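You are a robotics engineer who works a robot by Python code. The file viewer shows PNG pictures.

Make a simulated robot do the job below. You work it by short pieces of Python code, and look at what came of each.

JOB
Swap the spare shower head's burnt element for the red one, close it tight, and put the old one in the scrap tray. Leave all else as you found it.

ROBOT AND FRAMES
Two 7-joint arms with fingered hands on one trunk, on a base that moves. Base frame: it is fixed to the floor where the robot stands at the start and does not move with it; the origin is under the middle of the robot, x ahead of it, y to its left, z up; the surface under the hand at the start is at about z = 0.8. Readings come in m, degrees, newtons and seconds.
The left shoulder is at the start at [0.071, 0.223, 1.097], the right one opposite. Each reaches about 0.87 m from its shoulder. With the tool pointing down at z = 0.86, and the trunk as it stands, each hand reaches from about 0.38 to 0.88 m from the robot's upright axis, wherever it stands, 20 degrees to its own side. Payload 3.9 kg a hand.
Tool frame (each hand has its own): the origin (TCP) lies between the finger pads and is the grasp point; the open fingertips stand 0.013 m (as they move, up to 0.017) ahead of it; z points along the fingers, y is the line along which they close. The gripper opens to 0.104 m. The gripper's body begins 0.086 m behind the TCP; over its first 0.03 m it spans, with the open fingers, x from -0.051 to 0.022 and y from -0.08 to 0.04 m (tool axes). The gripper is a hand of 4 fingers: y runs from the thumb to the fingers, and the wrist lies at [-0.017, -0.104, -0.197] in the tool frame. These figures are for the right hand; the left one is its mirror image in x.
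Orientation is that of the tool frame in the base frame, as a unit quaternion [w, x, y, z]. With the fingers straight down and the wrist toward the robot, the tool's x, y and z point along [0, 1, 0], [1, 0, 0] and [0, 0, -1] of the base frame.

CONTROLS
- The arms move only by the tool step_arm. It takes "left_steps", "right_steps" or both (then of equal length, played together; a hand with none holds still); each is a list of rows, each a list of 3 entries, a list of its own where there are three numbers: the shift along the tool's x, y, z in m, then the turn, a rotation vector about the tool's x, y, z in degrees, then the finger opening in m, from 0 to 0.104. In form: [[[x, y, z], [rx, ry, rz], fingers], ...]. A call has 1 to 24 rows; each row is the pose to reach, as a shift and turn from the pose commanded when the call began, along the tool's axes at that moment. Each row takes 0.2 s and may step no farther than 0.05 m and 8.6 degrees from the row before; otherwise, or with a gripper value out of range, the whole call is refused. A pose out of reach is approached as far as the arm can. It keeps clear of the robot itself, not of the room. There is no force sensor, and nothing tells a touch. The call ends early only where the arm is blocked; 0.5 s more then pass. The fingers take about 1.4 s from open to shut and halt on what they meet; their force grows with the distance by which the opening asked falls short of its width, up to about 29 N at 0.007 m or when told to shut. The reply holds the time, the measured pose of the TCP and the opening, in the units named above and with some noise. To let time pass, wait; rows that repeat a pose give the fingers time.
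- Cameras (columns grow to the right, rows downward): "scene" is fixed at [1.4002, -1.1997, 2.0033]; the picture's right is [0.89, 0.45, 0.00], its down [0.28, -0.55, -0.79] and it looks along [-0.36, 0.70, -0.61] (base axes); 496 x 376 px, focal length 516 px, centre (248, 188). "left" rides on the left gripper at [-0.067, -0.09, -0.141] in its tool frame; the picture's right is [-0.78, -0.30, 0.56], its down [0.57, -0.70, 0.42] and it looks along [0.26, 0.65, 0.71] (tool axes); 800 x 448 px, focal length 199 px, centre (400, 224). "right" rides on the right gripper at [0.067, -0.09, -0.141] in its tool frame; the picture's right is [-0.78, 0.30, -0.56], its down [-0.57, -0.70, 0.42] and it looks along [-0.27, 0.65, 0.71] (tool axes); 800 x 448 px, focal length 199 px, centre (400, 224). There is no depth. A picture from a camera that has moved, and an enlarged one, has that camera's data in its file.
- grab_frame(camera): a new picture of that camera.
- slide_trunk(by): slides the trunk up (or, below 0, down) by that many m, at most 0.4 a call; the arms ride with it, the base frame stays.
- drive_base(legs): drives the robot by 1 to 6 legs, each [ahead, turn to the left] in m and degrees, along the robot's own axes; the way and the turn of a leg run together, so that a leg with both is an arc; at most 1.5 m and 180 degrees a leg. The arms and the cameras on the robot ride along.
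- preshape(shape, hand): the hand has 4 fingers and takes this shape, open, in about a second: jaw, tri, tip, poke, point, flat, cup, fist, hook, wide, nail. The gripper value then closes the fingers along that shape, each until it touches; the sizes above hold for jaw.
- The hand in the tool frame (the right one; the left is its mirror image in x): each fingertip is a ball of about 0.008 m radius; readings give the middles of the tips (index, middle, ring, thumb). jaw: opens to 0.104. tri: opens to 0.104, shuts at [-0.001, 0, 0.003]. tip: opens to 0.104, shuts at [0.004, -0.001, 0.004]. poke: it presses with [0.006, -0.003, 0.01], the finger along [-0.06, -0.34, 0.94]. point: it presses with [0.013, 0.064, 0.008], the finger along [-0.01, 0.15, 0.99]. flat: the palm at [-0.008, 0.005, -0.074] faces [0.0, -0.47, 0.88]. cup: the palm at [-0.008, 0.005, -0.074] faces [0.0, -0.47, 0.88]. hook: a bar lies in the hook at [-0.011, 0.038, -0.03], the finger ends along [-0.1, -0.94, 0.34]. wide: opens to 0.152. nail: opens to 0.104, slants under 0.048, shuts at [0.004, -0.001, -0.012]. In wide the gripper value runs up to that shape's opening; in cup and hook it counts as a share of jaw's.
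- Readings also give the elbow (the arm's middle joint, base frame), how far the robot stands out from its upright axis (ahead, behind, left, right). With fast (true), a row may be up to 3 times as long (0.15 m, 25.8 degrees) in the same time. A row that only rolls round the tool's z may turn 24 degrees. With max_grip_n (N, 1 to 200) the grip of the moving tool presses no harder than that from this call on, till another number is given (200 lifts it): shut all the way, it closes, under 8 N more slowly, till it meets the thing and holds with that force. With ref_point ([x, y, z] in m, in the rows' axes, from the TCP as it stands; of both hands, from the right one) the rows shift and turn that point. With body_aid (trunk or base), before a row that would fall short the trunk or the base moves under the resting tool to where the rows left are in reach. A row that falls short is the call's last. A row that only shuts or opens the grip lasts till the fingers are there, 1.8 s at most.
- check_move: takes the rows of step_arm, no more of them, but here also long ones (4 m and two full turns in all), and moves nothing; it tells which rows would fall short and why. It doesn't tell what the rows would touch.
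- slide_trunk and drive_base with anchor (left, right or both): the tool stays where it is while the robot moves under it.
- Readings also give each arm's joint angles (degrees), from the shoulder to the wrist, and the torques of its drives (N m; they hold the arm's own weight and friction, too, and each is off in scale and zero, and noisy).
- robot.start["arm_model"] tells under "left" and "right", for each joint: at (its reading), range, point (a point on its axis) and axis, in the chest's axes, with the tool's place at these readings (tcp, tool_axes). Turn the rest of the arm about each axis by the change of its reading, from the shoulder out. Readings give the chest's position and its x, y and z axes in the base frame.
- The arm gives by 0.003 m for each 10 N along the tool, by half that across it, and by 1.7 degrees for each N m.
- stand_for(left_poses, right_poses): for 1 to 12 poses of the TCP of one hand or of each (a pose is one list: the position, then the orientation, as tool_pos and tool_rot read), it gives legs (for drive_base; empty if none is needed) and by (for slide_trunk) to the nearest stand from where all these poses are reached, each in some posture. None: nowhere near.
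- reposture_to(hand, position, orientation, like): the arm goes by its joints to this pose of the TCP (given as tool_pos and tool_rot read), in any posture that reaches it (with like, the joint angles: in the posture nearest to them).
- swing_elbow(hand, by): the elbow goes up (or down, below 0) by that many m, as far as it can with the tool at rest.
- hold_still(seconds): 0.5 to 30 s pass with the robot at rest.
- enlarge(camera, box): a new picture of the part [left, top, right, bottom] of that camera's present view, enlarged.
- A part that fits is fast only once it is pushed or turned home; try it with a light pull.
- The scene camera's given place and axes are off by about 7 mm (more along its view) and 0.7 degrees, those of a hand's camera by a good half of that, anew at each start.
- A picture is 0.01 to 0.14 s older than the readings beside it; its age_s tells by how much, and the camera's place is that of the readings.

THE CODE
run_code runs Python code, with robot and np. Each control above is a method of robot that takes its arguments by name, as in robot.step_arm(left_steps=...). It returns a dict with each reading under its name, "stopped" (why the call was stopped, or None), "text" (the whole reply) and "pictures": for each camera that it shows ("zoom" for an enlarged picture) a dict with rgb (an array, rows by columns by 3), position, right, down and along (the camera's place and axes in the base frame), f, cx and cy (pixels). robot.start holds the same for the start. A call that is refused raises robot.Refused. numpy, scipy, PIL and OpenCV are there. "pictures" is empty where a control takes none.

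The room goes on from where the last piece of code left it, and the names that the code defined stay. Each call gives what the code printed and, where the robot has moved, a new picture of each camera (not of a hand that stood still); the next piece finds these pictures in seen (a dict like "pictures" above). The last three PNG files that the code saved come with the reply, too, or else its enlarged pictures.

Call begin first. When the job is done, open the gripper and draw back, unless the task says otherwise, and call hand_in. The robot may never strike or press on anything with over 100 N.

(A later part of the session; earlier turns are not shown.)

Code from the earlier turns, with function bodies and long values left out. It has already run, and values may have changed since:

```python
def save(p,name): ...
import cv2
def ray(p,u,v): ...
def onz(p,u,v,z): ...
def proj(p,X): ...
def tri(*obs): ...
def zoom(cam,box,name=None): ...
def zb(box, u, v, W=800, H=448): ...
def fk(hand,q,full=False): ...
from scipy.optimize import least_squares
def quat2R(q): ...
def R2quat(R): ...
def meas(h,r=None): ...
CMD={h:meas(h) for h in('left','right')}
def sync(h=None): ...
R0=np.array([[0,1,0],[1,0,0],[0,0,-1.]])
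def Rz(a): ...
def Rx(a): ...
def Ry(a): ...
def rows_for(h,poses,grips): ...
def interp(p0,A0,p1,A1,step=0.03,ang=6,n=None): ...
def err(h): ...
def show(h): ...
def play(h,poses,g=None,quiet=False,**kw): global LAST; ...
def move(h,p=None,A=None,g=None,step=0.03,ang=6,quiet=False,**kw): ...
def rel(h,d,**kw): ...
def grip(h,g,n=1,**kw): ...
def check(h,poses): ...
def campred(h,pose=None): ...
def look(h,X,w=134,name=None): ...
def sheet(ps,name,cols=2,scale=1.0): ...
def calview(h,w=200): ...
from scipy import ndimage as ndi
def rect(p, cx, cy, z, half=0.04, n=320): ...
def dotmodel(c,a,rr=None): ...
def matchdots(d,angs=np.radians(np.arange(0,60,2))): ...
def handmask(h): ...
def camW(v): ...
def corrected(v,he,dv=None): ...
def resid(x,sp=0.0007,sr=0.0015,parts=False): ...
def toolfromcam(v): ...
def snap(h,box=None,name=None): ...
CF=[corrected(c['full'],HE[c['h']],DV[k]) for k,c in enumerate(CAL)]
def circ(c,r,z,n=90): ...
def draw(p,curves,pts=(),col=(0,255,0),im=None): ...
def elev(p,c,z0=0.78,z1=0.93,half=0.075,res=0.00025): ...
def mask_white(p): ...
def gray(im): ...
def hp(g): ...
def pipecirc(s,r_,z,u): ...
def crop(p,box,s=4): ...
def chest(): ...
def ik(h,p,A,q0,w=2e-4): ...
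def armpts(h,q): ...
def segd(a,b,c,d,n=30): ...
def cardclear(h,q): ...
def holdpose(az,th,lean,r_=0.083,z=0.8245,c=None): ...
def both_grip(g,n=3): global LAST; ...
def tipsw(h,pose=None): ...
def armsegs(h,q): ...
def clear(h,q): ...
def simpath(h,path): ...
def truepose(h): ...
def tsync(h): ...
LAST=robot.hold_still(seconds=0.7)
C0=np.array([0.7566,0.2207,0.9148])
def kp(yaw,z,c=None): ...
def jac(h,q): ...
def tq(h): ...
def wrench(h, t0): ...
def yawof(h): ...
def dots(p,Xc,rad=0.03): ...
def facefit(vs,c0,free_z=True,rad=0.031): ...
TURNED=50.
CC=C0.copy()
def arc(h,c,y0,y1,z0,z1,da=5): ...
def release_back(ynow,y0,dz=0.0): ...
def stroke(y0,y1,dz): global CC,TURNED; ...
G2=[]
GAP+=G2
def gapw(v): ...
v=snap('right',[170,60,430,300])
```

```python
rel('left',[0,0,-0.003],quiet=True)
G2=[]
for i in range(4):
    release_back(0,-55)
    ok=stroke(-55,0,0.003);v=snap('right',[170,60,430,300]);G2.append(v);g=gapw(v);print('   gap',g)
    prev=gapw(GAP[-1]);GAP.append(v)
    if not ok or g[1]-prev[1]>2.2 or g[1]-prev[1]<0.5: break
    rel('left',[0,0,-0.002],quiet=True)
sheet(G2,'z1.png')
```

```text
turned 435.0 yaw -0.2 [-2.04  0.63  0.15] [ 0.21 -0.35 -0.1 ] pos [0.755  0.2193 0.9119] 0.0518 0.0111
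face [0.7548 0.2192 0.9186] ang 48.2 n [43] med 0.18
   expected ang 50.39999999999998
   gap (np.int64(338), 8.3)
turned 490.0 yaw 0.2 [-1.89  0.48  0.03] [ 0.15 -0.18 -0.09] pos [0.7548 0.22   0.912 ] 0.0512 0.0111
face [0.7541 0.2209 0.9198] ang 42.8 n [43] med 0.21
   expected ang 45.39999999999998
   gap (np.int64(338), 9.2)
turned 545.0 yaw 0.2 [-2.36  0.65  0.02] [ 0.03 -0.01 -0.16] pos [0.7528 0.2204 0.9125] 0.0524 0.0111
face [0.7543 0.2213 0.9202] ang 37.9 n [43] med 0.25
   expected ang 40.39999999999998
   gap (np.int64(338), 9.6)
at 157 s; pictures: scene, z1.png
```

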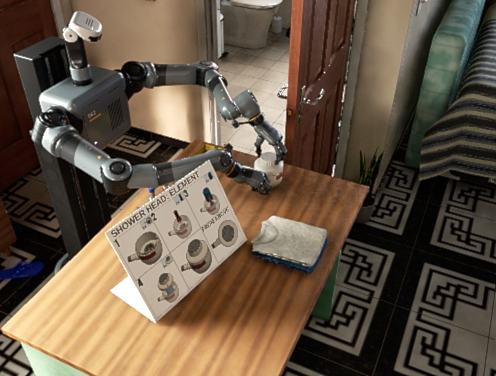

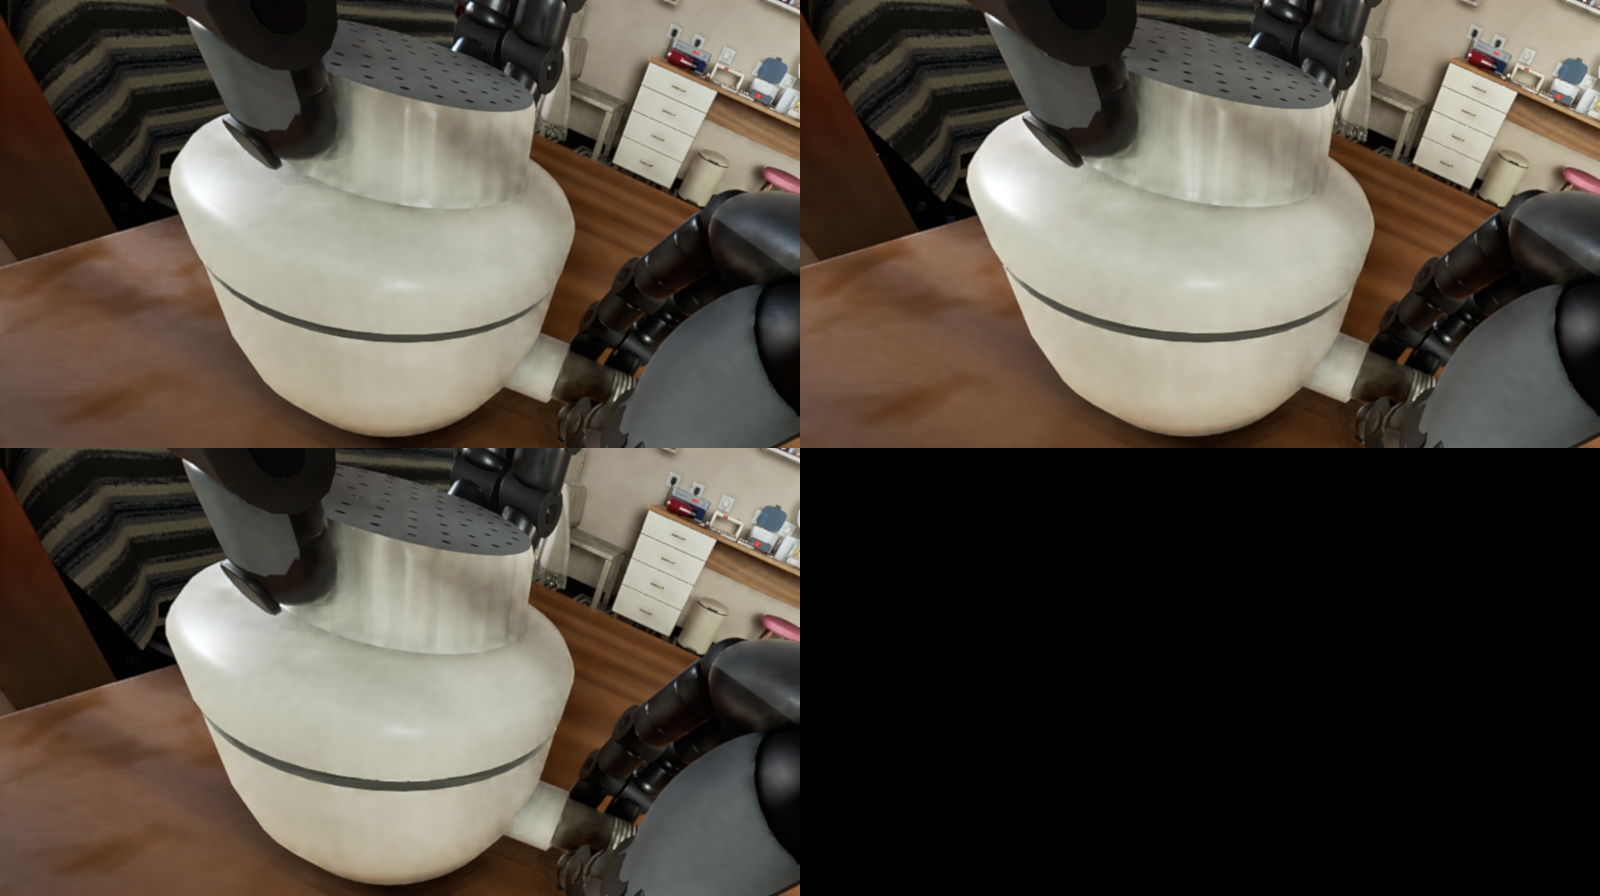

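```python
G2=[GAP[-1]]
for i in range(2):
    rel('left',[0,0,-0.002],quiet=True)
    release_back(0,-55)
    ok=stroke(-55,0,0.004);v=snap('right',[170,60,430,300]);G2.append(v);GAP.append(v)
    if not ok or CC[2]>0.9148+TURNED/360*0.0033+0.002: break
sheet(G2,'z1.png')
```

```text
turned 600.0 yaw -0.2 [-1.93  0.81  0.07] [ 0.18 -0.45 -0.08] pos [0.7531 0.2228 0.9146] 0.0512 0.0111
face [0.7556 0.2198 0.9196] ang 33.6 n [46] med 0.15
   expected ang 35.39999999999998
turned 655.0 yaw 0.2 [-1.97  0.77  0.16] [ 0.23 -0.31 -0.11] pos [0.756  0.2179 0.9149] 0.0538 0.0111
face [0.7534 0.2187 0.9216] ang 29.2 n [41] med 0.12
   expected ang 30.399999999999977
at 174 s; pictures: scene, z1.png
```

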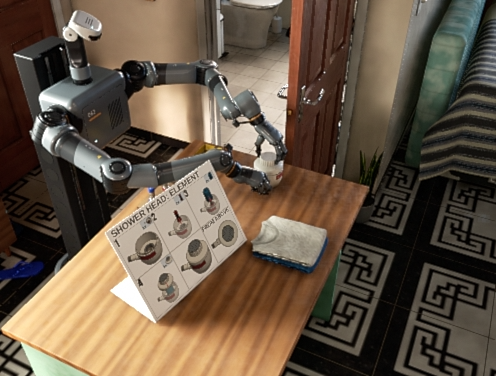

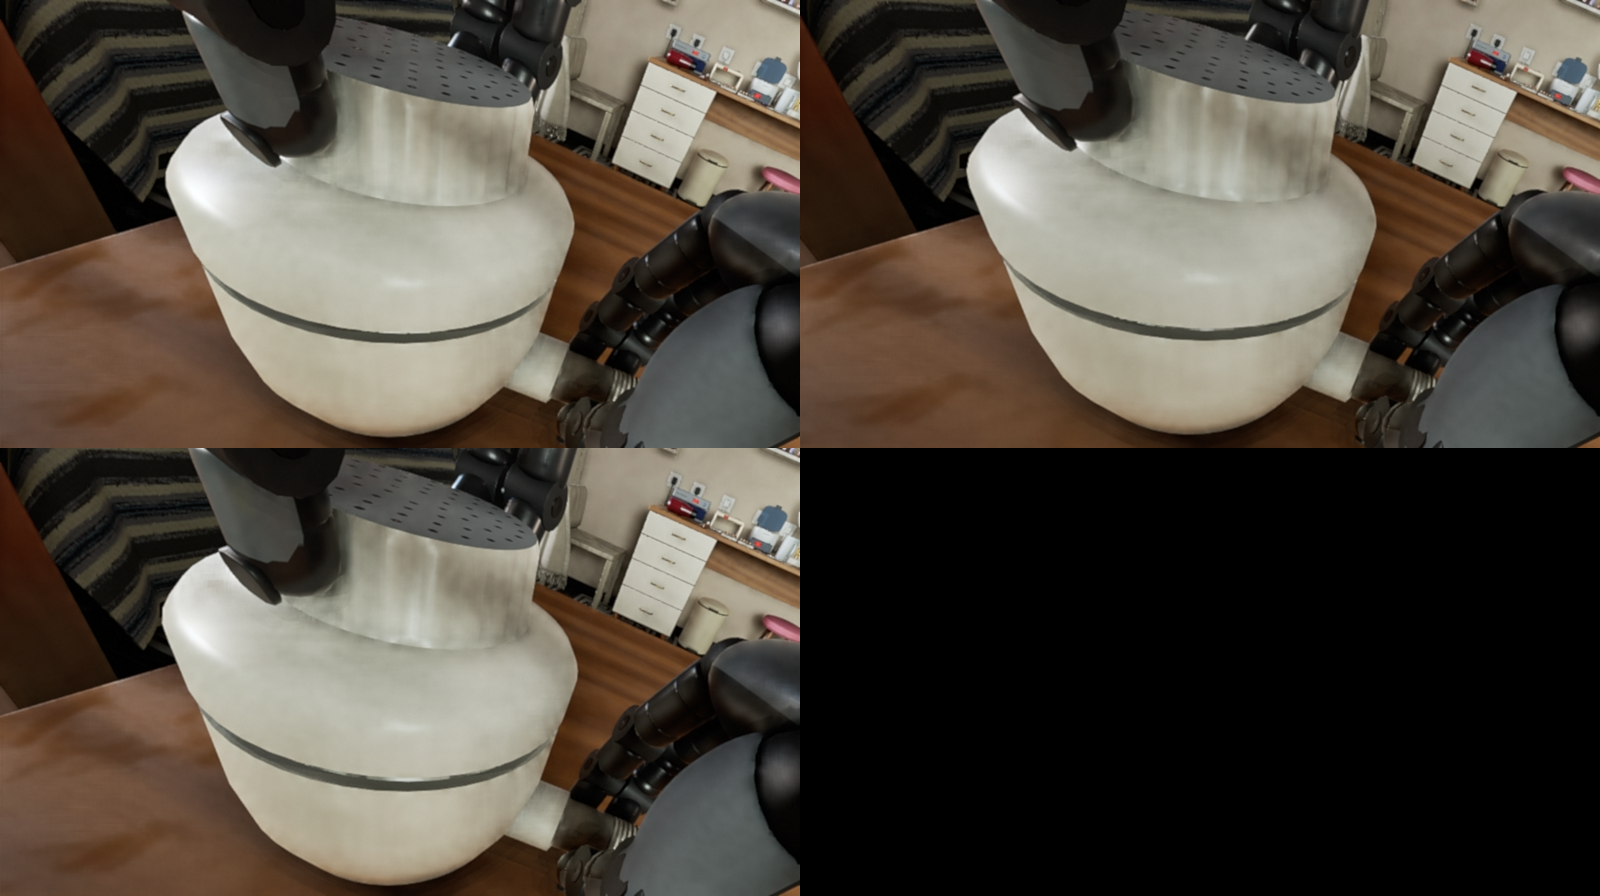

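```python
rel('left',[0,0,0.004],step=0.002)
v=snap('right',[170,60,430,300]);print(gapw(v),tq('left'))
facefit([look('left',CC,150)],CC)
sheet([GAP[-1],v],'z1.png')
```

```text
left pos [0.7559 0.2177 0.9175] err mm [ 0.3 -2.1 -2.6] deg [-0.3  0.   0.2] grip 0.0538 q [60.8, 64.1, -55.8, 101.2, 55.8, -68.1, 53.2] t 175.3
(np.int64(336), 10.1) [21.71  8.96 14.23  0.47 -2.23  0.71  0.11]
face [0.7541 0.2187 0.9221] ang 29.4 n [42] med 0.23
at 175 s; pictures: scene, z1.png
```

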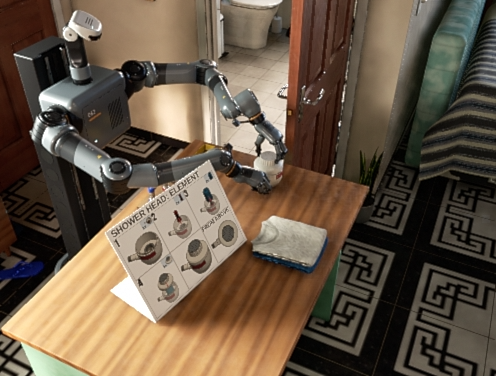

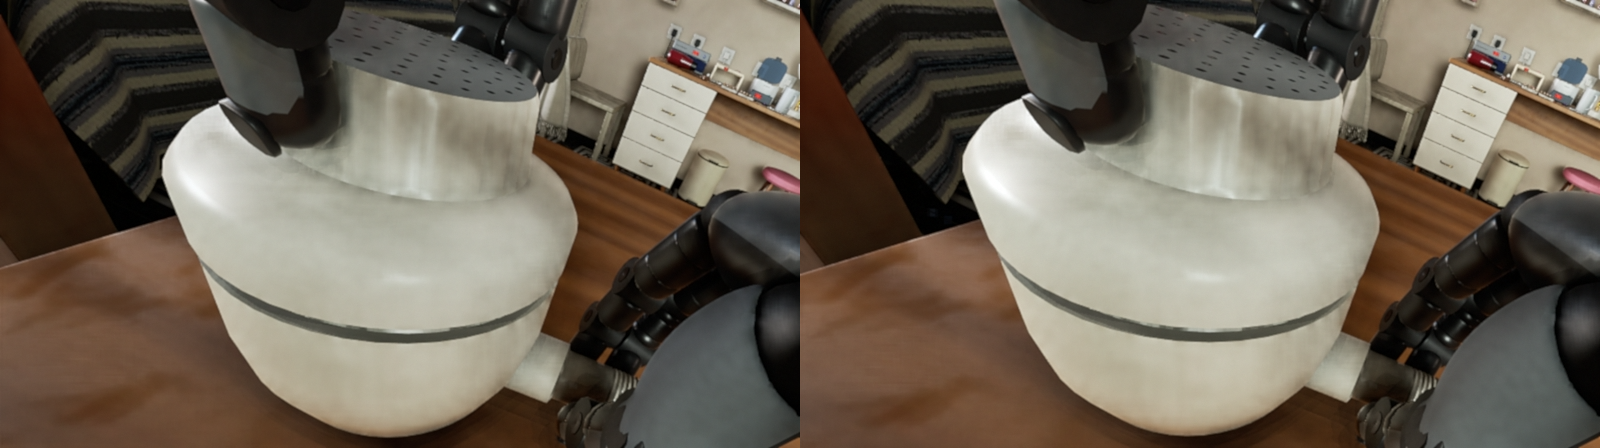

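```python
rel('left',[0,0,-0.004],quiet=True)
CC[2]=0.9148+TURNED/360*0.003
G2=[GAP[-1]]
for i in range(2):
    rel('left',[0,0,-0.002],quiet=True)
    release_back(0,-55)
    ok=stroke(-55,0,0.005);v=snap('right',[170,60,430,300]);G2.append(v);GAP.append(v);print(gapw(v))
    if not ok or gapw(v)[1]>13: break
sheet(G2,'z1.png')
```

```text
turned 710.0 yaw 0.0 [-2.16  0.4   0.03] [-0.16  0.23 -0.09] pos [0.7528 0.2202 0.915 ] 0.0528 0.0114
face [0.7519 0.2212 0.9215] ang 24.0 n [40] med 0.29
   expected ang 25.399999999999977
(np.int64(341), 10.6)
turned 765.0 yaw -0.5 [-1.33  0.44  0.07] [ 0.12 -0.6  -0.01] pos [0.753  0.2218 0.9178] 0.0528 0.0114
face [0.7517 0.221  0.9244] ang 20.2 n [44] med 0.34
   expected ang 20.399999999999977
(np.int64(338), 10.2)
at 194 s; pictures: scene, left, z1.png
```

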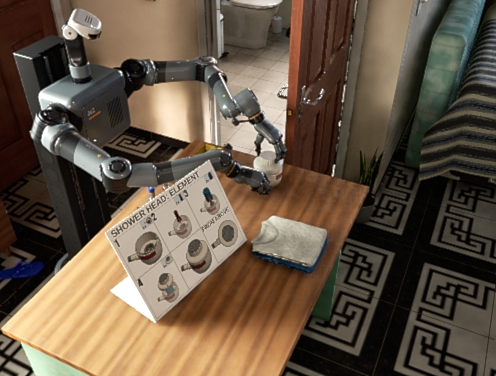

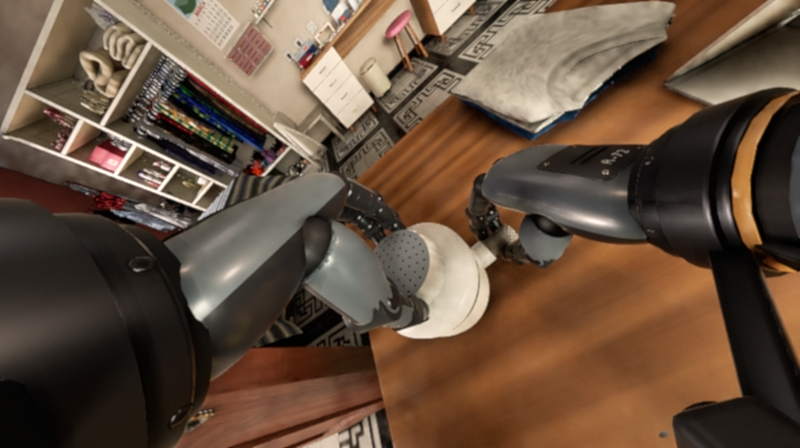

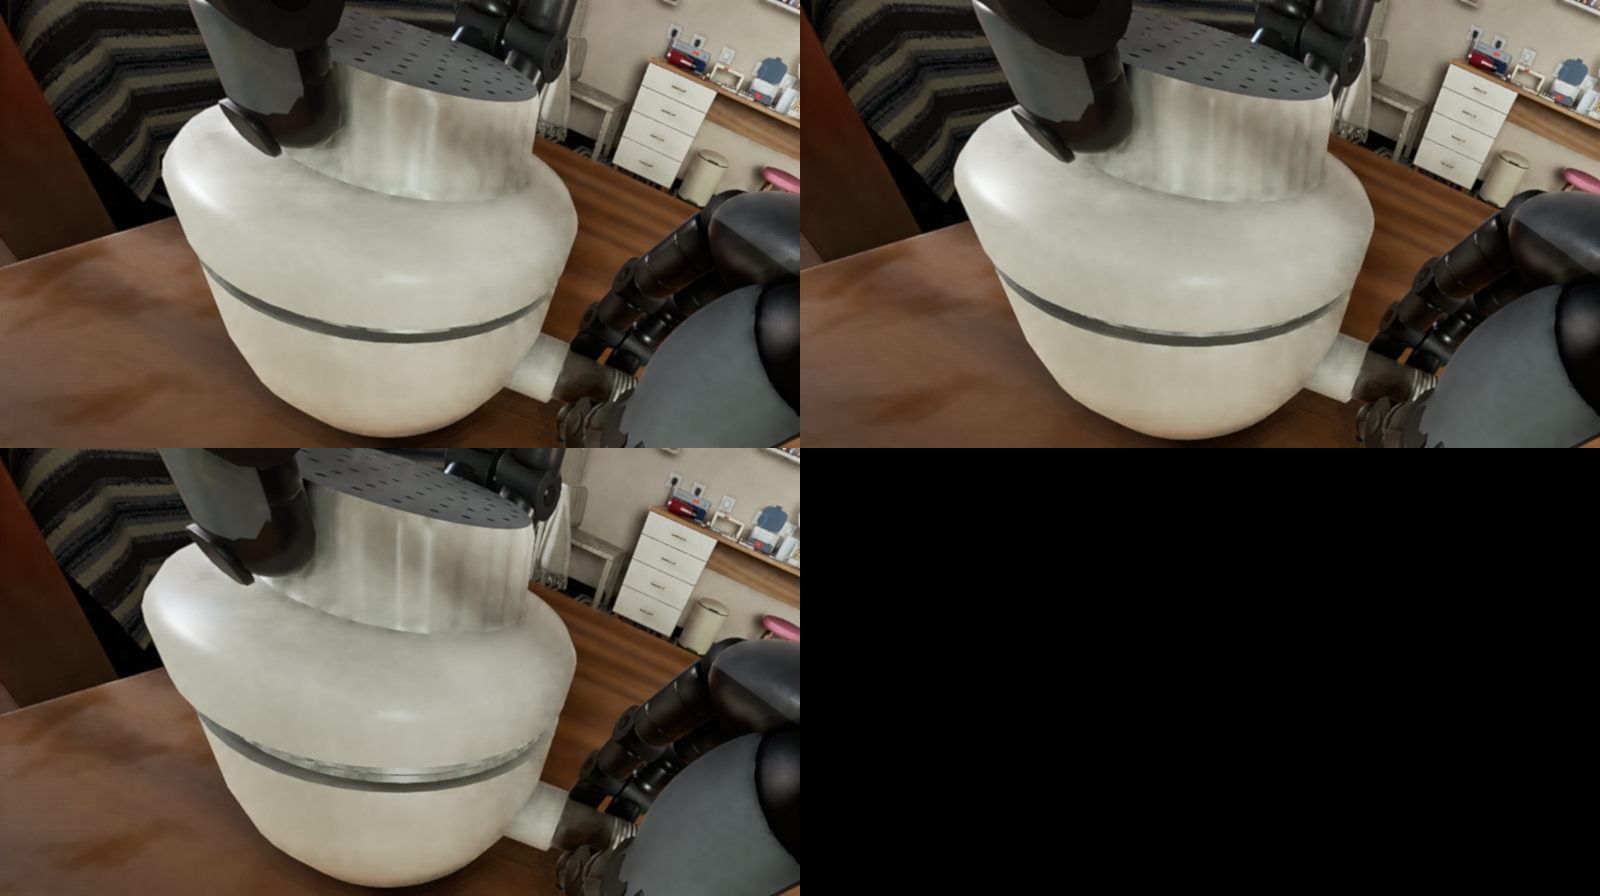

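```python
tsync('left');CAPOFF=dict(pose=CMD['left'],face=CC.copy());print(CAPOFF)
rel('left',[0,0,0.012],step=0.003)
a=snap('right',[130,10,450,300])
rel('left',[0,0,0.02],step=0.004)
b=snap('right',[130,10,450,300])
sheet([a,b],'z1.png')
look('scene',C0+[0,0,0.0],70,'z2.png');
```

```text
{'pose': (array([0.7527, 0.2217, 0.9175]), array([[ 0.007 ,  0.9999, -0.0079],
       [ 1.    , -0.007 , -0.005 ],
       [-0.0051, -0.0078, -1.    ]])), 'face': array([0.7517, 0.221 , 0.9244])}
left pos [0.7526 0.2201 0.9288] err mm [-0.1 -1.6 -0.7] deg [ 0.1 -0.1  0.5] grip 0.0527 q [62.3, 65.7, -57.2, 102.1, 57.6, -67.9, 53.6] t 195.8
left pos [0.7524 0.2212 0.9494] err mm [-0.3 -0.5 -0.1] deg [ 0.1 -0.1  0.6] grip 0.0528 q [63.9, 66.1, -56.0, 102.1, 59.5, -69.9, 52.7] t 197.5
at 197 s; pictures: scene, left, z1.png, z2.png
```

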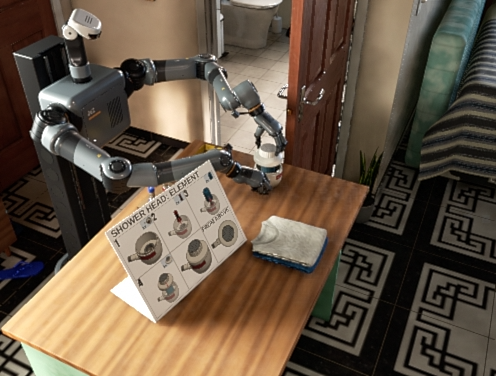

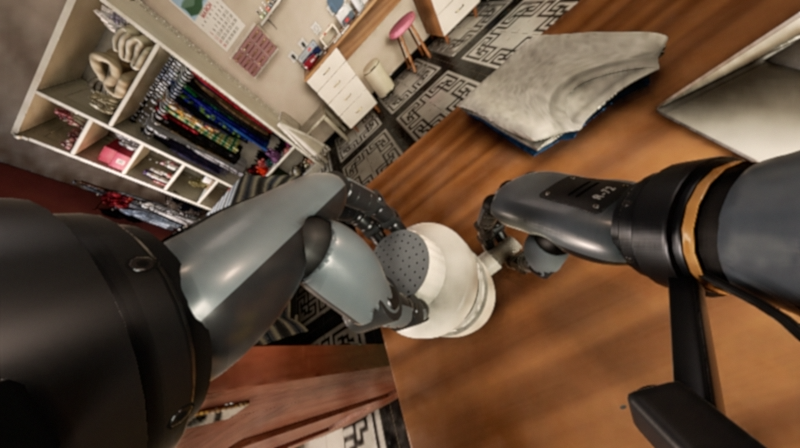

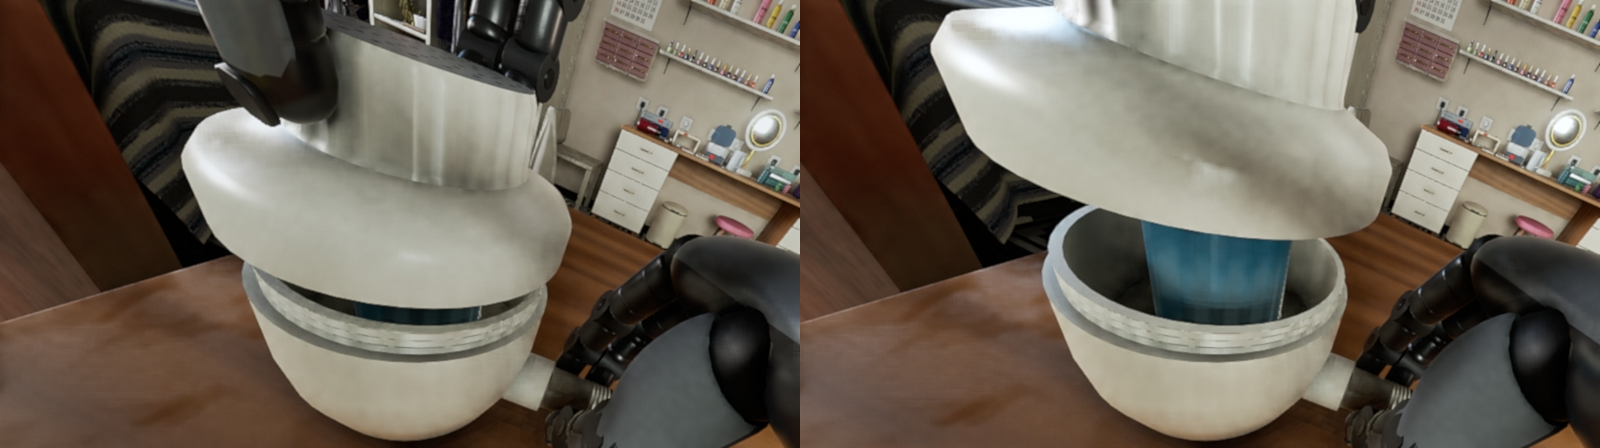

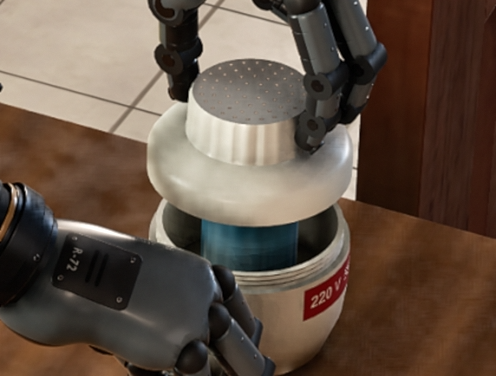

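```python
print('tray',[tri((CF[3],*a),(CF[10],*b))[0] for a,b in [((582,228),(265,277)),((680,203),(170,304)),((645,338),(247,197))]])
rel('left',[0,0,0.042],step=0.007)
tsync('left')
PARK=np.array([0.608,0.278])
path=interp(*CMD['left'],np.r_[PARK,0.99],Rz(-15)@R0,0.015,4);path+=interp(*path[-1],np.r_[PARK,0.87],Rz(-15)@R0,0.012,4)
w=simpath('left',path);print(check('left',path))
if min(w.values())>0.04:
    play('left',path)
    vr=snap('right',[130,40,450,300],'z1.png')
    look('scene',[0.68,0.25,0.86],90,'z2.png');
```

```text
tray [array([0.5285, 0.1637, 0.8316]), array([0.4338, 0.1582, 0.8263]), array([0.525 , 0.2974, 0.8326])]
left pos [0.7522 0.2205 0.9921] err mm [-0.5 -1.2  0.6] deg [ 0.1 -0.1  0.5] grip 0.0528 q [67.4, 66.4, -53.5, 101.3, 63.2, -74.0, 50.6] t 199.2
left min clearance {'card': 0.263, 'door': 0.132, 'elems': 0.293} ik err 0.000 end q [ 39.  97. -52. 131.  60. -43.  46.]
every row is in reach
left fingertips at the last pose, as now bent (base frame): [[0.641, 0.26, 0.866], [0.645, 0.281, 0.866], [0.612, 0.309, 0.934], [0.571, 0.289, 0.867]]
left pos [0.6076 0.2794 0.8704] err mm [-0.4  1.4  0.4] deg [ 0.  -0.3 -0.1] grip 0.0524 q [34.9, 96.8, -49.3, 130.7, 58.7, -42.9, 46.4] t 203.8
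at 204 s; pictures: scene, left, z1.png, z2.png
```

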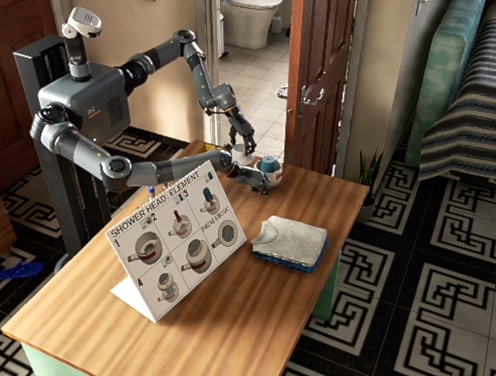

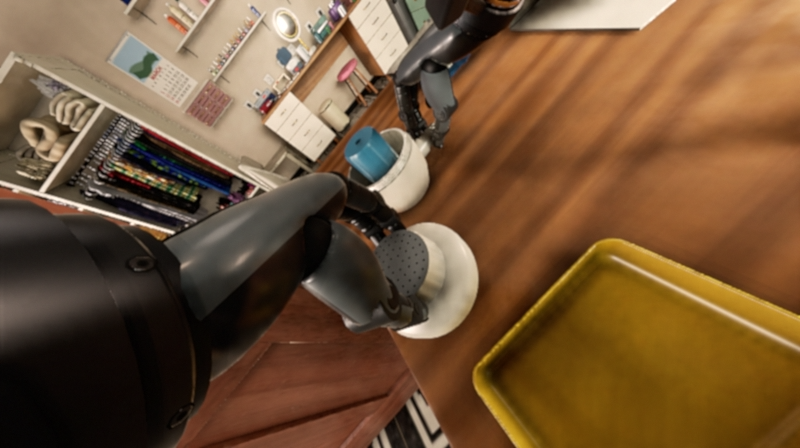

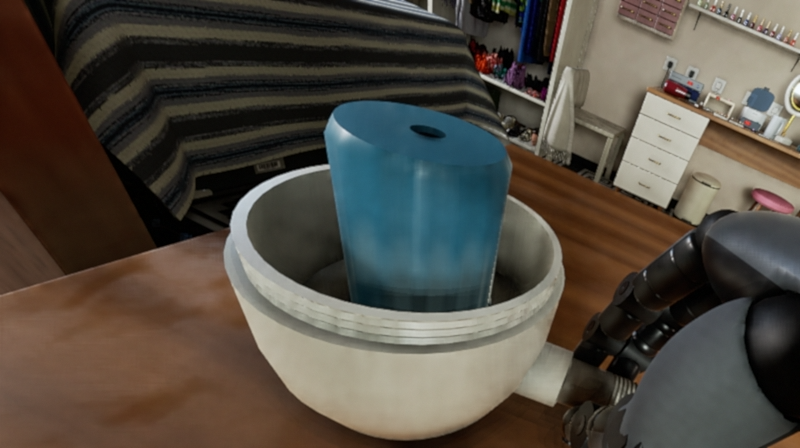

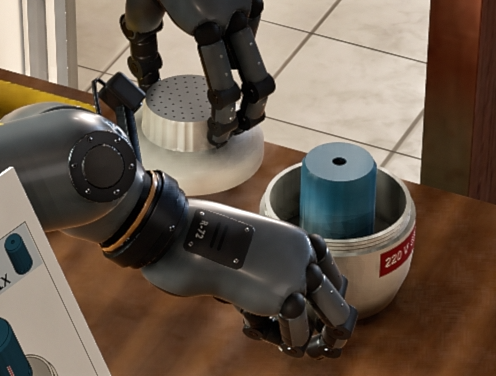

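```python
def fitcirc(obs,x0,fix={}):
    # obs: [(view,[(u,v),...])]; horizontal circle x,y,z,r
    free=[i for i in range(4) if i not in fix]
    def full(x):
        y=np.array(x0,float);y[free]=x
        for k,v in fix.items(): y[k]=v
        return y
    def f(x):
        y=full(x);C=circ(y,y[3],y[2],720);o=[]
        for v,pts in obs:
            uv=proj(v,C);cen=uv.mean(0)
            for p in pts:
                i=np.argmin(np.linalg.norm(uv[:-1]-p,axis=1));t=uv[i+1]-uv[i-1 if i else -2];t/=np.linalg.norm(t)
                o.append(t[0]*(p[1]-uv[i,1])-t[1]*(p[0]-uv[i,0]))
        return np.array(o)
    s=least_squares(f,np.array(x0,float)[free],x_scale=0.001,diff_step=1e-5);y=full(s.x);print('circle',y,'rms',s.fun.std().round(2));return y
sh=fitcirc([(vr,[(223,252),(250,302),(300,335),(400,353),(480,346),(540,315),(565,268)])],[0.752,0.221,0.866,0.0533],{3:0.0533})
vl=snap('left',[330,105,470,220],'z1.png');VR1=vr
```

```text
circle [0.7537 0.2207 0.867  0.0533] rms 2.2
at 204 s; pictures: z1.png
```

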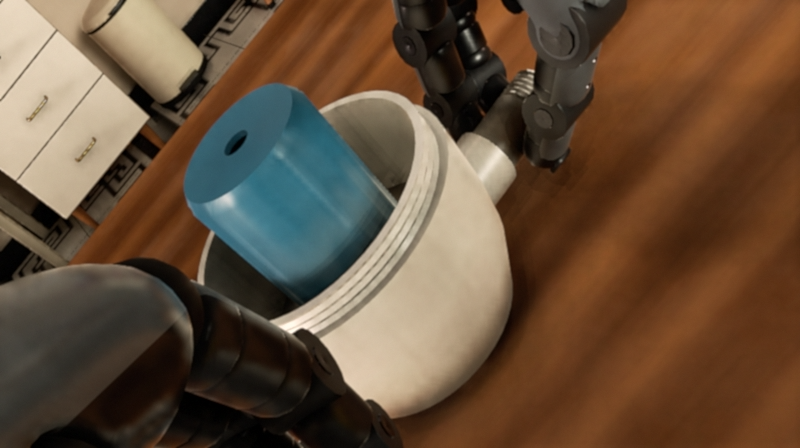

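```python
print('sleeve hole',tri((vl,236,143),(VR1,427,131)))
fitcirc([(vl,[(186,190),(200,150),(240,102),(280,84),(293,102),(270,153),(230,190),(200,203)]),(VR1,[(333,111),(360,100),(420,107),(480,130),(507,154),(480,165),(420,162),(360,139)])],[0.753,0.221,0.905,0.022])
fitcirc([(vl,[(198,280),(210,232),(340,99),(380,91),(415,105),(431,140),(420,190),(380,258),(330,303)]),(VR1,[(231,222),(270,179),(325,165),(520,202),(561,250),(420,322),(300,298),(245,258)])],[0.753,0.221,0.877,0.05])
tsync('left');c,a=facefit([look('left',CMD['left'][0]+[0,0,0.007],150)],CMD['left'][0]+[0,0,0.007])
dz=(0.8+0.0482)-c[2];print(dz)
rel('left',[0,0,dz+0.004],step=0.005);print(tq('left'))
rel('left',[0,0,-0.0055],step=0.002);print(tq('left'))
c,a=facefit([look('left',CMD['left'][0]+[0,0,0.007],150)],CMD['left'][0]+[0,0,0.008])
```

```text
sleeve hole (array([0.7522, 0.2201, 0.9075]), array([0.0002, 0.0002]))
circle [0.7518 0.2197 0.9075 0.0227] rms 1.32
circle [0.7553 0.2203 0.874  0.0514] rms 2.63
face [0.6064 0.2794 0.878 ] ang 5.0 n [43] med 0.29
-0.029780539825123298
left pos [0.6086 0.2775 0.8452] err mm [ 0.9 -2.1  0.7] deg [ 0.1 -0.   0. ] grip 0.0524 q [32.6, 93.8, -50.8, 129.0, 53.3, -42.0, 48.0] t 205.3
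[10.11  9.39  9.68  0.79 -1.09  0.64  0.1 ]
left pos [0.6078 0.2783 0.8407] err mm [ 0.1 -1.3  1.7] deg [ 0.1 -0.  -0.1] grip 0.0524 q [32.3, 93.2, -51.0, 128.7, 52.5, -41.9, 48.2] t 206.2
[ 8.82  8.8   7.52  0.83 -0.54  0.19  0.  ]
face [0.6082 0.2782 0.8482] ang 4.6 n [45] med 0.17
at 206 s; pictures: scene, left, 306_zoom.png, 309_zoom.png
```

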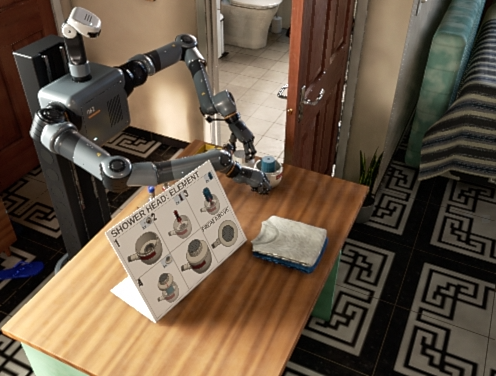

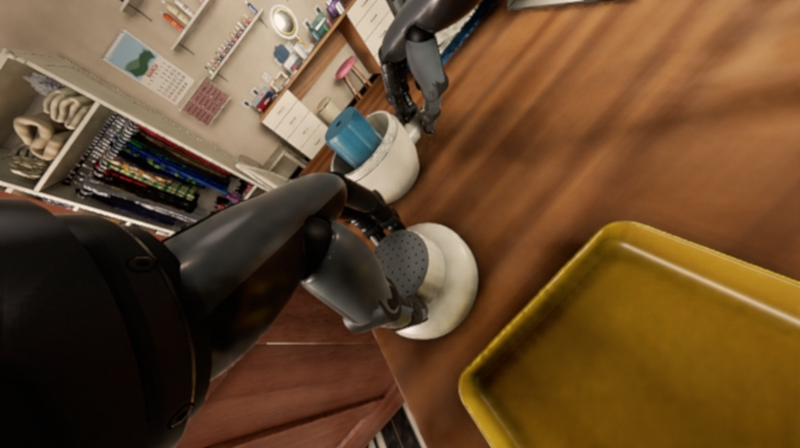

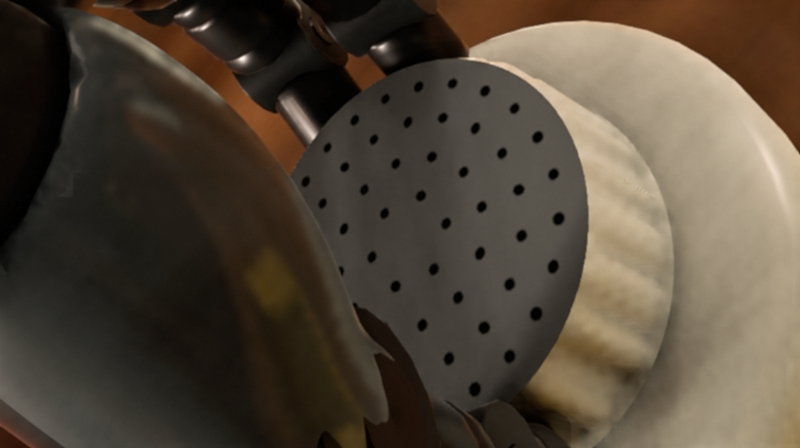

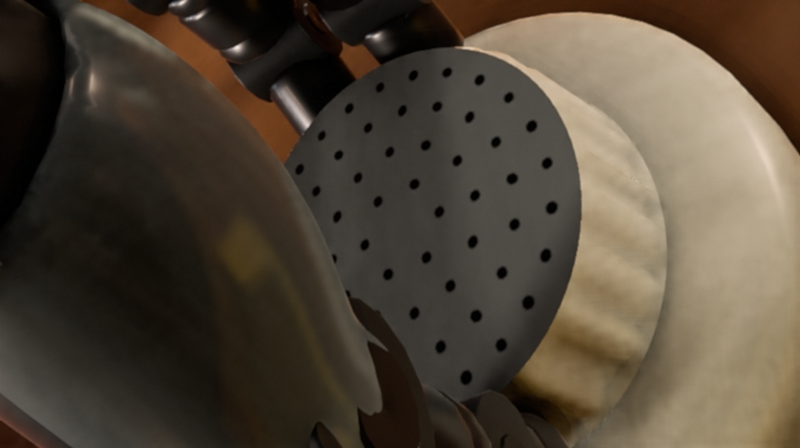

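```python
CAPANG=35.4+765-15-0.8
grip('left',0.086,4)
rel('left',[0,0,0.06],step=0.012)
CAPP,a=facefit([look('left',[0.608,0.278,0.848],150)],[0.608,0.278,0.848])
tsync('left')
path=interp(*CMD['left'],np.array([0.62,0.275,0.97]),Rz(-20)@R0,0.02,4);path+=interp(*path[-1],np.array([0.76,0.255,0.99]),Rz(-25)@R0,0.02,4)
w=simpath('left',path)
if min(w.values())>0.04:
    play('left',path)
    BC=np.array([0.7522,0.2201,0.877])
    VL2=look('left',BC,170,'z1.png');VR2=snap('right',[150,80,430,300],'z2.png')
```

```text
left pos [0.6093 0.2781 0.8387] err mm [ 1.6 -1.5 -0.3] deg [0.  0.1 0. ] grip 0.0864 q [32.2, 93.0, -51.1, 128.5, 52.4, -41.9, 48.1] t 208.1
left pos [0.6085 0.2793 0.8991] err mm [ 0.8 -0.3  0.1] deg [0.  0.1 0. ] grip 0.0864 q [37.2, 98.9, -46.4, 131.5, 65.1, -45.3, 43.9] t 209.7
face [0.6083 0.2798 0.8485] ang 4.4 n [60] med 0.1
left min clearance {'card': 0.294, 'door': 0.075, 'elems': 0.307} ik err 0.000 end q [ 64.  69. -48.  93.  81. -65.  13.]
left pos [0.76   0.253  0.9893] err mm [ 0.  -2.  -0.7] deg [-0.2  0.3 -0.2] grip 0.0864 q [65.0, 68.9, -48.6, 93.2, 81.8, -65.3, 13.2] t 212.6
at 213 s; pictures: scene, left, z1.png, z2.png
```

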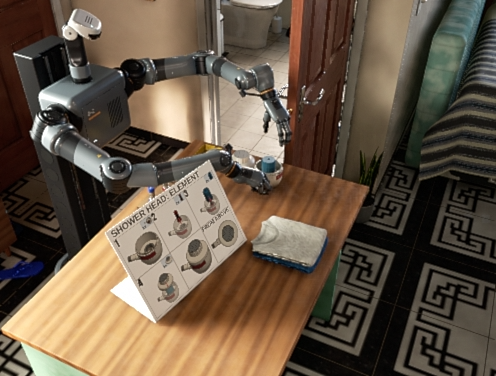

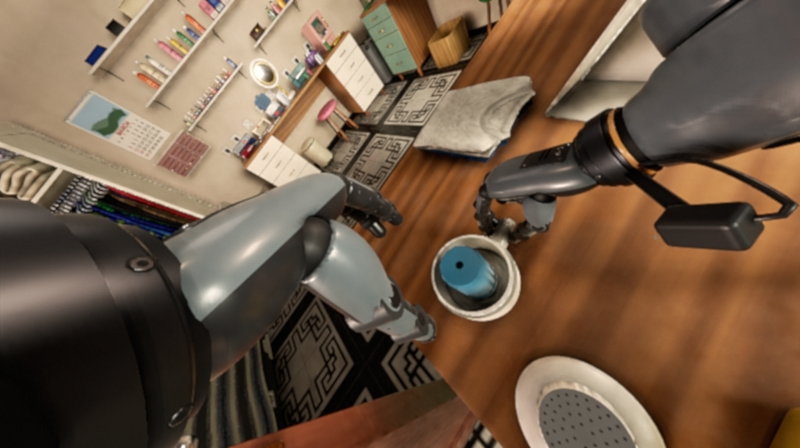

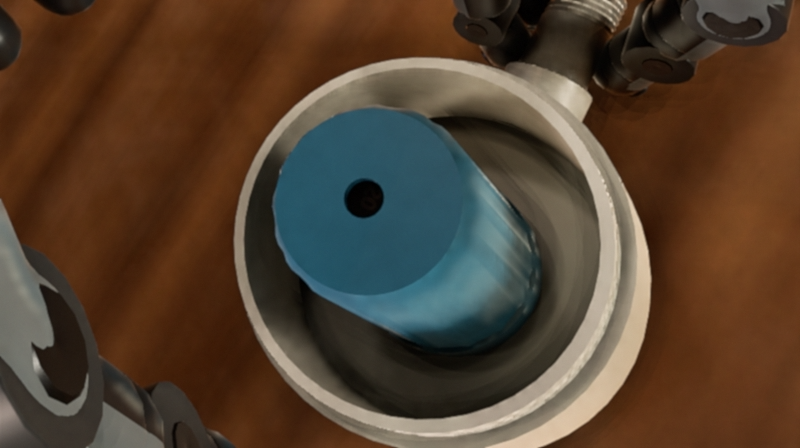

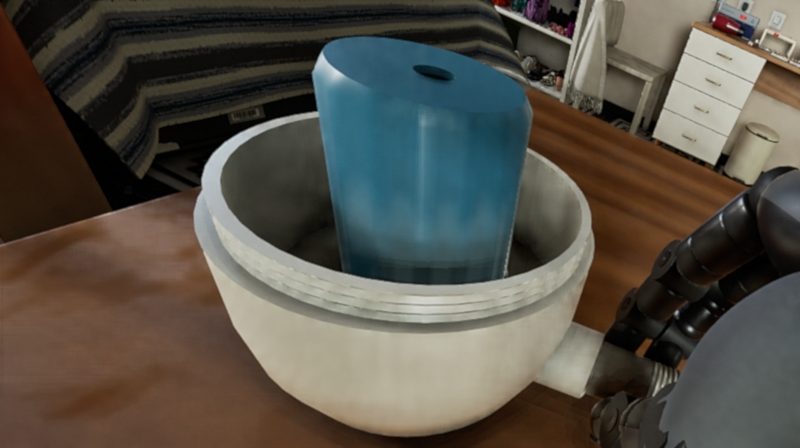

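```python
print('hole',tri((VL2,364,198),(VR2,433,73)))
SLT=fitcirc([(VL2,[(276,205),(300,140),(380,109),(440,133),(464,195),(440,260),(365,294),(300,270)]),(VR2,[(322,50),(360,37),(440,47),(500,70),(525,97),(500,111),(430,105),(350,78)])],[0.753,0.221,0.905,0.022])
RIM=fitcirc([(VL2,[(234,240),(262,145),(330,83),(430,58),(530,88),(595,165),(615,250),(580,350),(500,417),(430,430),(330,402),(262,325)]),(VR2,[(202,180),(240,133),(310,112),(560,172),(590,215),(560,272),(440,295),(330,282),(230,232)])],[0.753,0.221,0.877,0.05])
RIMI=fitcirc([(VL2,[(245,240),(272,150),(335,92),(430,69),(520,95),(582,168),(601,250),(570,342),(495,404),(430,417),(335,390),(272,320)])],RIM,{2:RIM[2]})
fitcirc([(VL2,[(540,270),(530,310),(500,342),(460,353),(420,347)])],[RIM[0],RIM[1],0.83,0.0245],{0:RIM[0],1:RIM[1]})
fitcirc([(VL2,[(440,117),(500,124),(560,160),(590,200),(302,290),(320,350),(370,400)])],[RIM[0],RIM[1],0.83,0.047],{0:RIM[0],1:RIM[1]})
tsync('left')
path=interp(*CMD['left'],*kp(-25,0.94,SLT),0.015,4)
simpath('left',path);play('left',path,0.07)
tsync('left');print(CMD['left'][0])
move('left',*kp(-25,0.901,SLT),step=0.008)
tsync('left');print(CMD['left'][0],tipsw('left',CMD['left']))
snap('right',[150,40,430,300],'z1.png');
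```

```text
hole (array([0.7538, 0.2198, 0.9078]), array([0.001, 0.001]))
circle [0.754  0.2195 0.908  0.0231] rms 2.75
circle [0.7539 0.2186 0.877  0.0492] rms 3.56
circle [0.7542 0.2181 0.877  0.0458] rms 1.75
circle [0.7539 0.2186 0.8374 0.025 ] rms 0.49
circle [0.7539 0.2186 0.8436 0.0441] rms 1.98
left min clearance {'card': 0.259, 'door': 0.084, 'elems': 0.362} ik err 0.000 end q [ 61.  67. -52.  98.  75. -61.  20.]
left pos [0.7539 0.22   0.9383] err mm [-0.1  0.5 -1.7] deg [ 0.  -0.3 -0.1] grip 0.0708 q [60.7, 66.7, -51.3, 98.0, 74.2, -60.6, 19.8] t 213.8
[0.7531 0.2205 0.9388]
left pos [0.7548 0.2205 0.9012] err mm [0.8 1.  0.2] deg [ 0.  -0.3 -0.1] grip 0.0713 q [57.5, 65.3, -52.7, 97.3, 71.1, -57.1, 20.0] t 215.1
[0.7549 0.2206 0.9018] [[0.7898 0.1923 0.8982]
 [0.7976 0.2129 0.8982]
 [0.7614 0.2508 0.9564]
 [0.715  0.2389 0.8992]]
at 215 s; pictures: scene, left, z1.png
```

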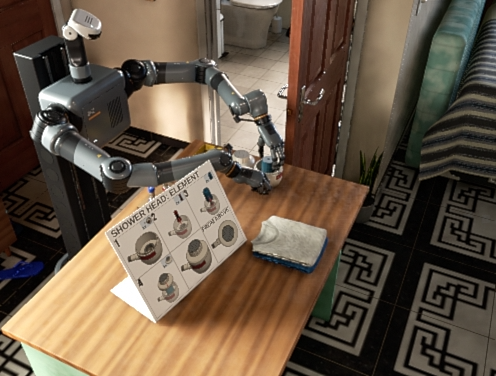

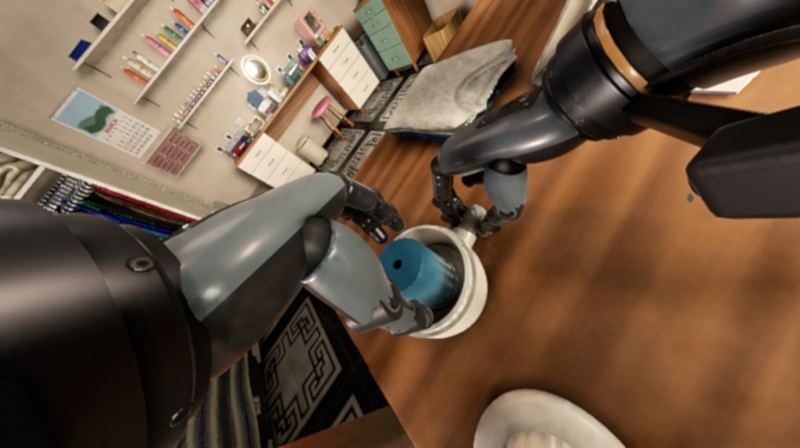

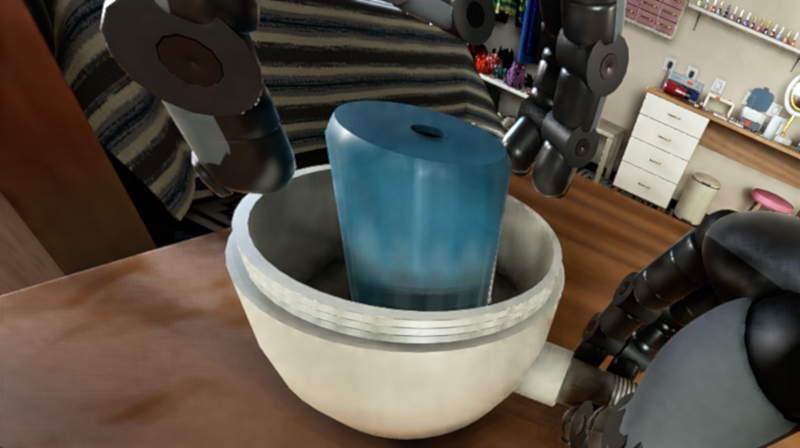

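```python
SLEEVE0=snap('right',[150,40,430,300])
rel('left',[-0.001,-0.001,-0.003])
grip('left',0.0,2,max_grip_n=20)
print(LAST['left_fingertips'],tq('left'))
a=snap('right',[150,40,430,300]);p0=truepose('left')[0];print(p0)
rel('left',[0,0,0.007],step=0.002);print(tq('left'))
b=snap('right',[150,40,430,300])
sheet([a,b],'z1.png')
```

```text
left pos [0.7527 0.2196 0.8987] err mm [-1.2  0.  -0.1] deg [-0. -0.  0.] grip 0.0713 q [57.2, 65.2, -52.8, 97.6, 70.6, -56.9, 20.4] t 215.6
left pos [0.7527 0.2196 0.8988] err mm [-1.2  0.  -0. ] deg [-0. -0.  0.] grip 0.0405 q [57.2, 65.2, -52.8, 97.6, 70.6, -56.9, 20.4] t 217.5
[[-0.0087, 0.027, 0.0038], [0.0113, 0.0272, 0.0038], [0.0302, -0.0073, -0.058], [0.0001, -0.0335, 0.0026]] [16.71  8.62 10.86  1.69 -1.07  0.69  0.07]
[0.7536 0.2197 0.8987]
left pos [0.7535 0.2183 0.9041] err mm [-0.4 -1.3 -1.7] deg [0.  0.3 0.2] grip 0.0392 q [57.8, 65.2, -52.6, 97.7, 71.0, -57.7, 20.6] t 218.8
[21.15  9.13 14.08  1.04 -1.54  1.02  0.04]
at 219 s; pictures: scene, left, z1.png
```

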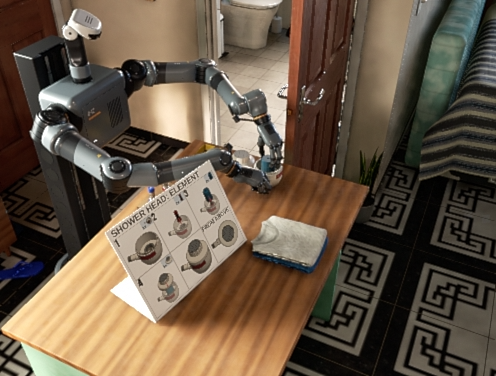

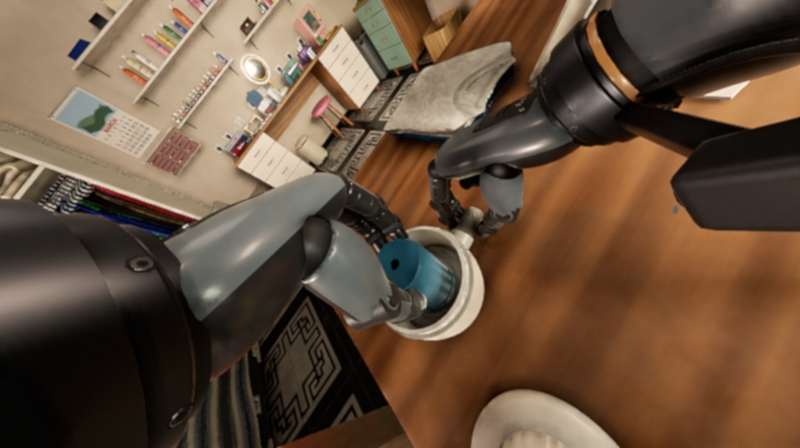

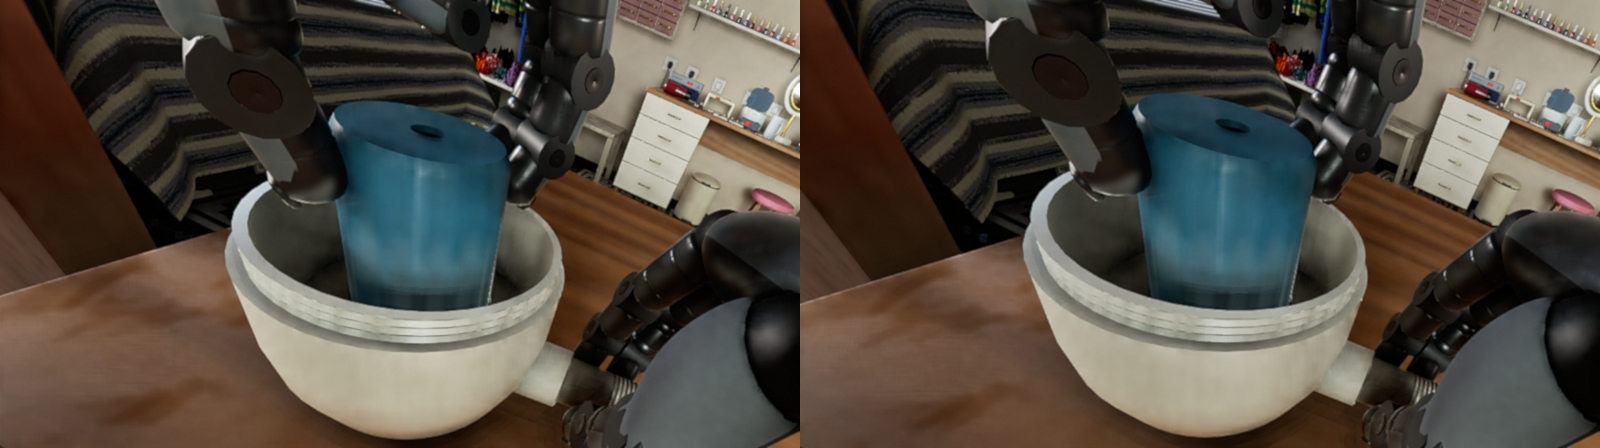

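```python
rel('left',[0,0,0.004],step=0.002);print(tq('left'),tq('right'))
c=snap('right',[150,40,430,300])
sheet([b,c],'z1.png')
look('scene',[0.753,0.21,0.86],60,'z2.png');
```

```text
left pos [0.7537 0.2174 0.9067] err mm [-0.2 -2.2 -3.1] deg [0.  0.3 0.2] grip 0.0388 q [58.0, 65.3, -52.4, 97.6, 71.3, -58.0, 20.3] t 219.7
[22.1  10.28 15.01  0.52 -1.92  1.08  0.01] [16.26  4.25  4.58 -0.25 -0.18  0.65 -0.34]
at 220 s; pictures: scene, z1.png, z2.png
```

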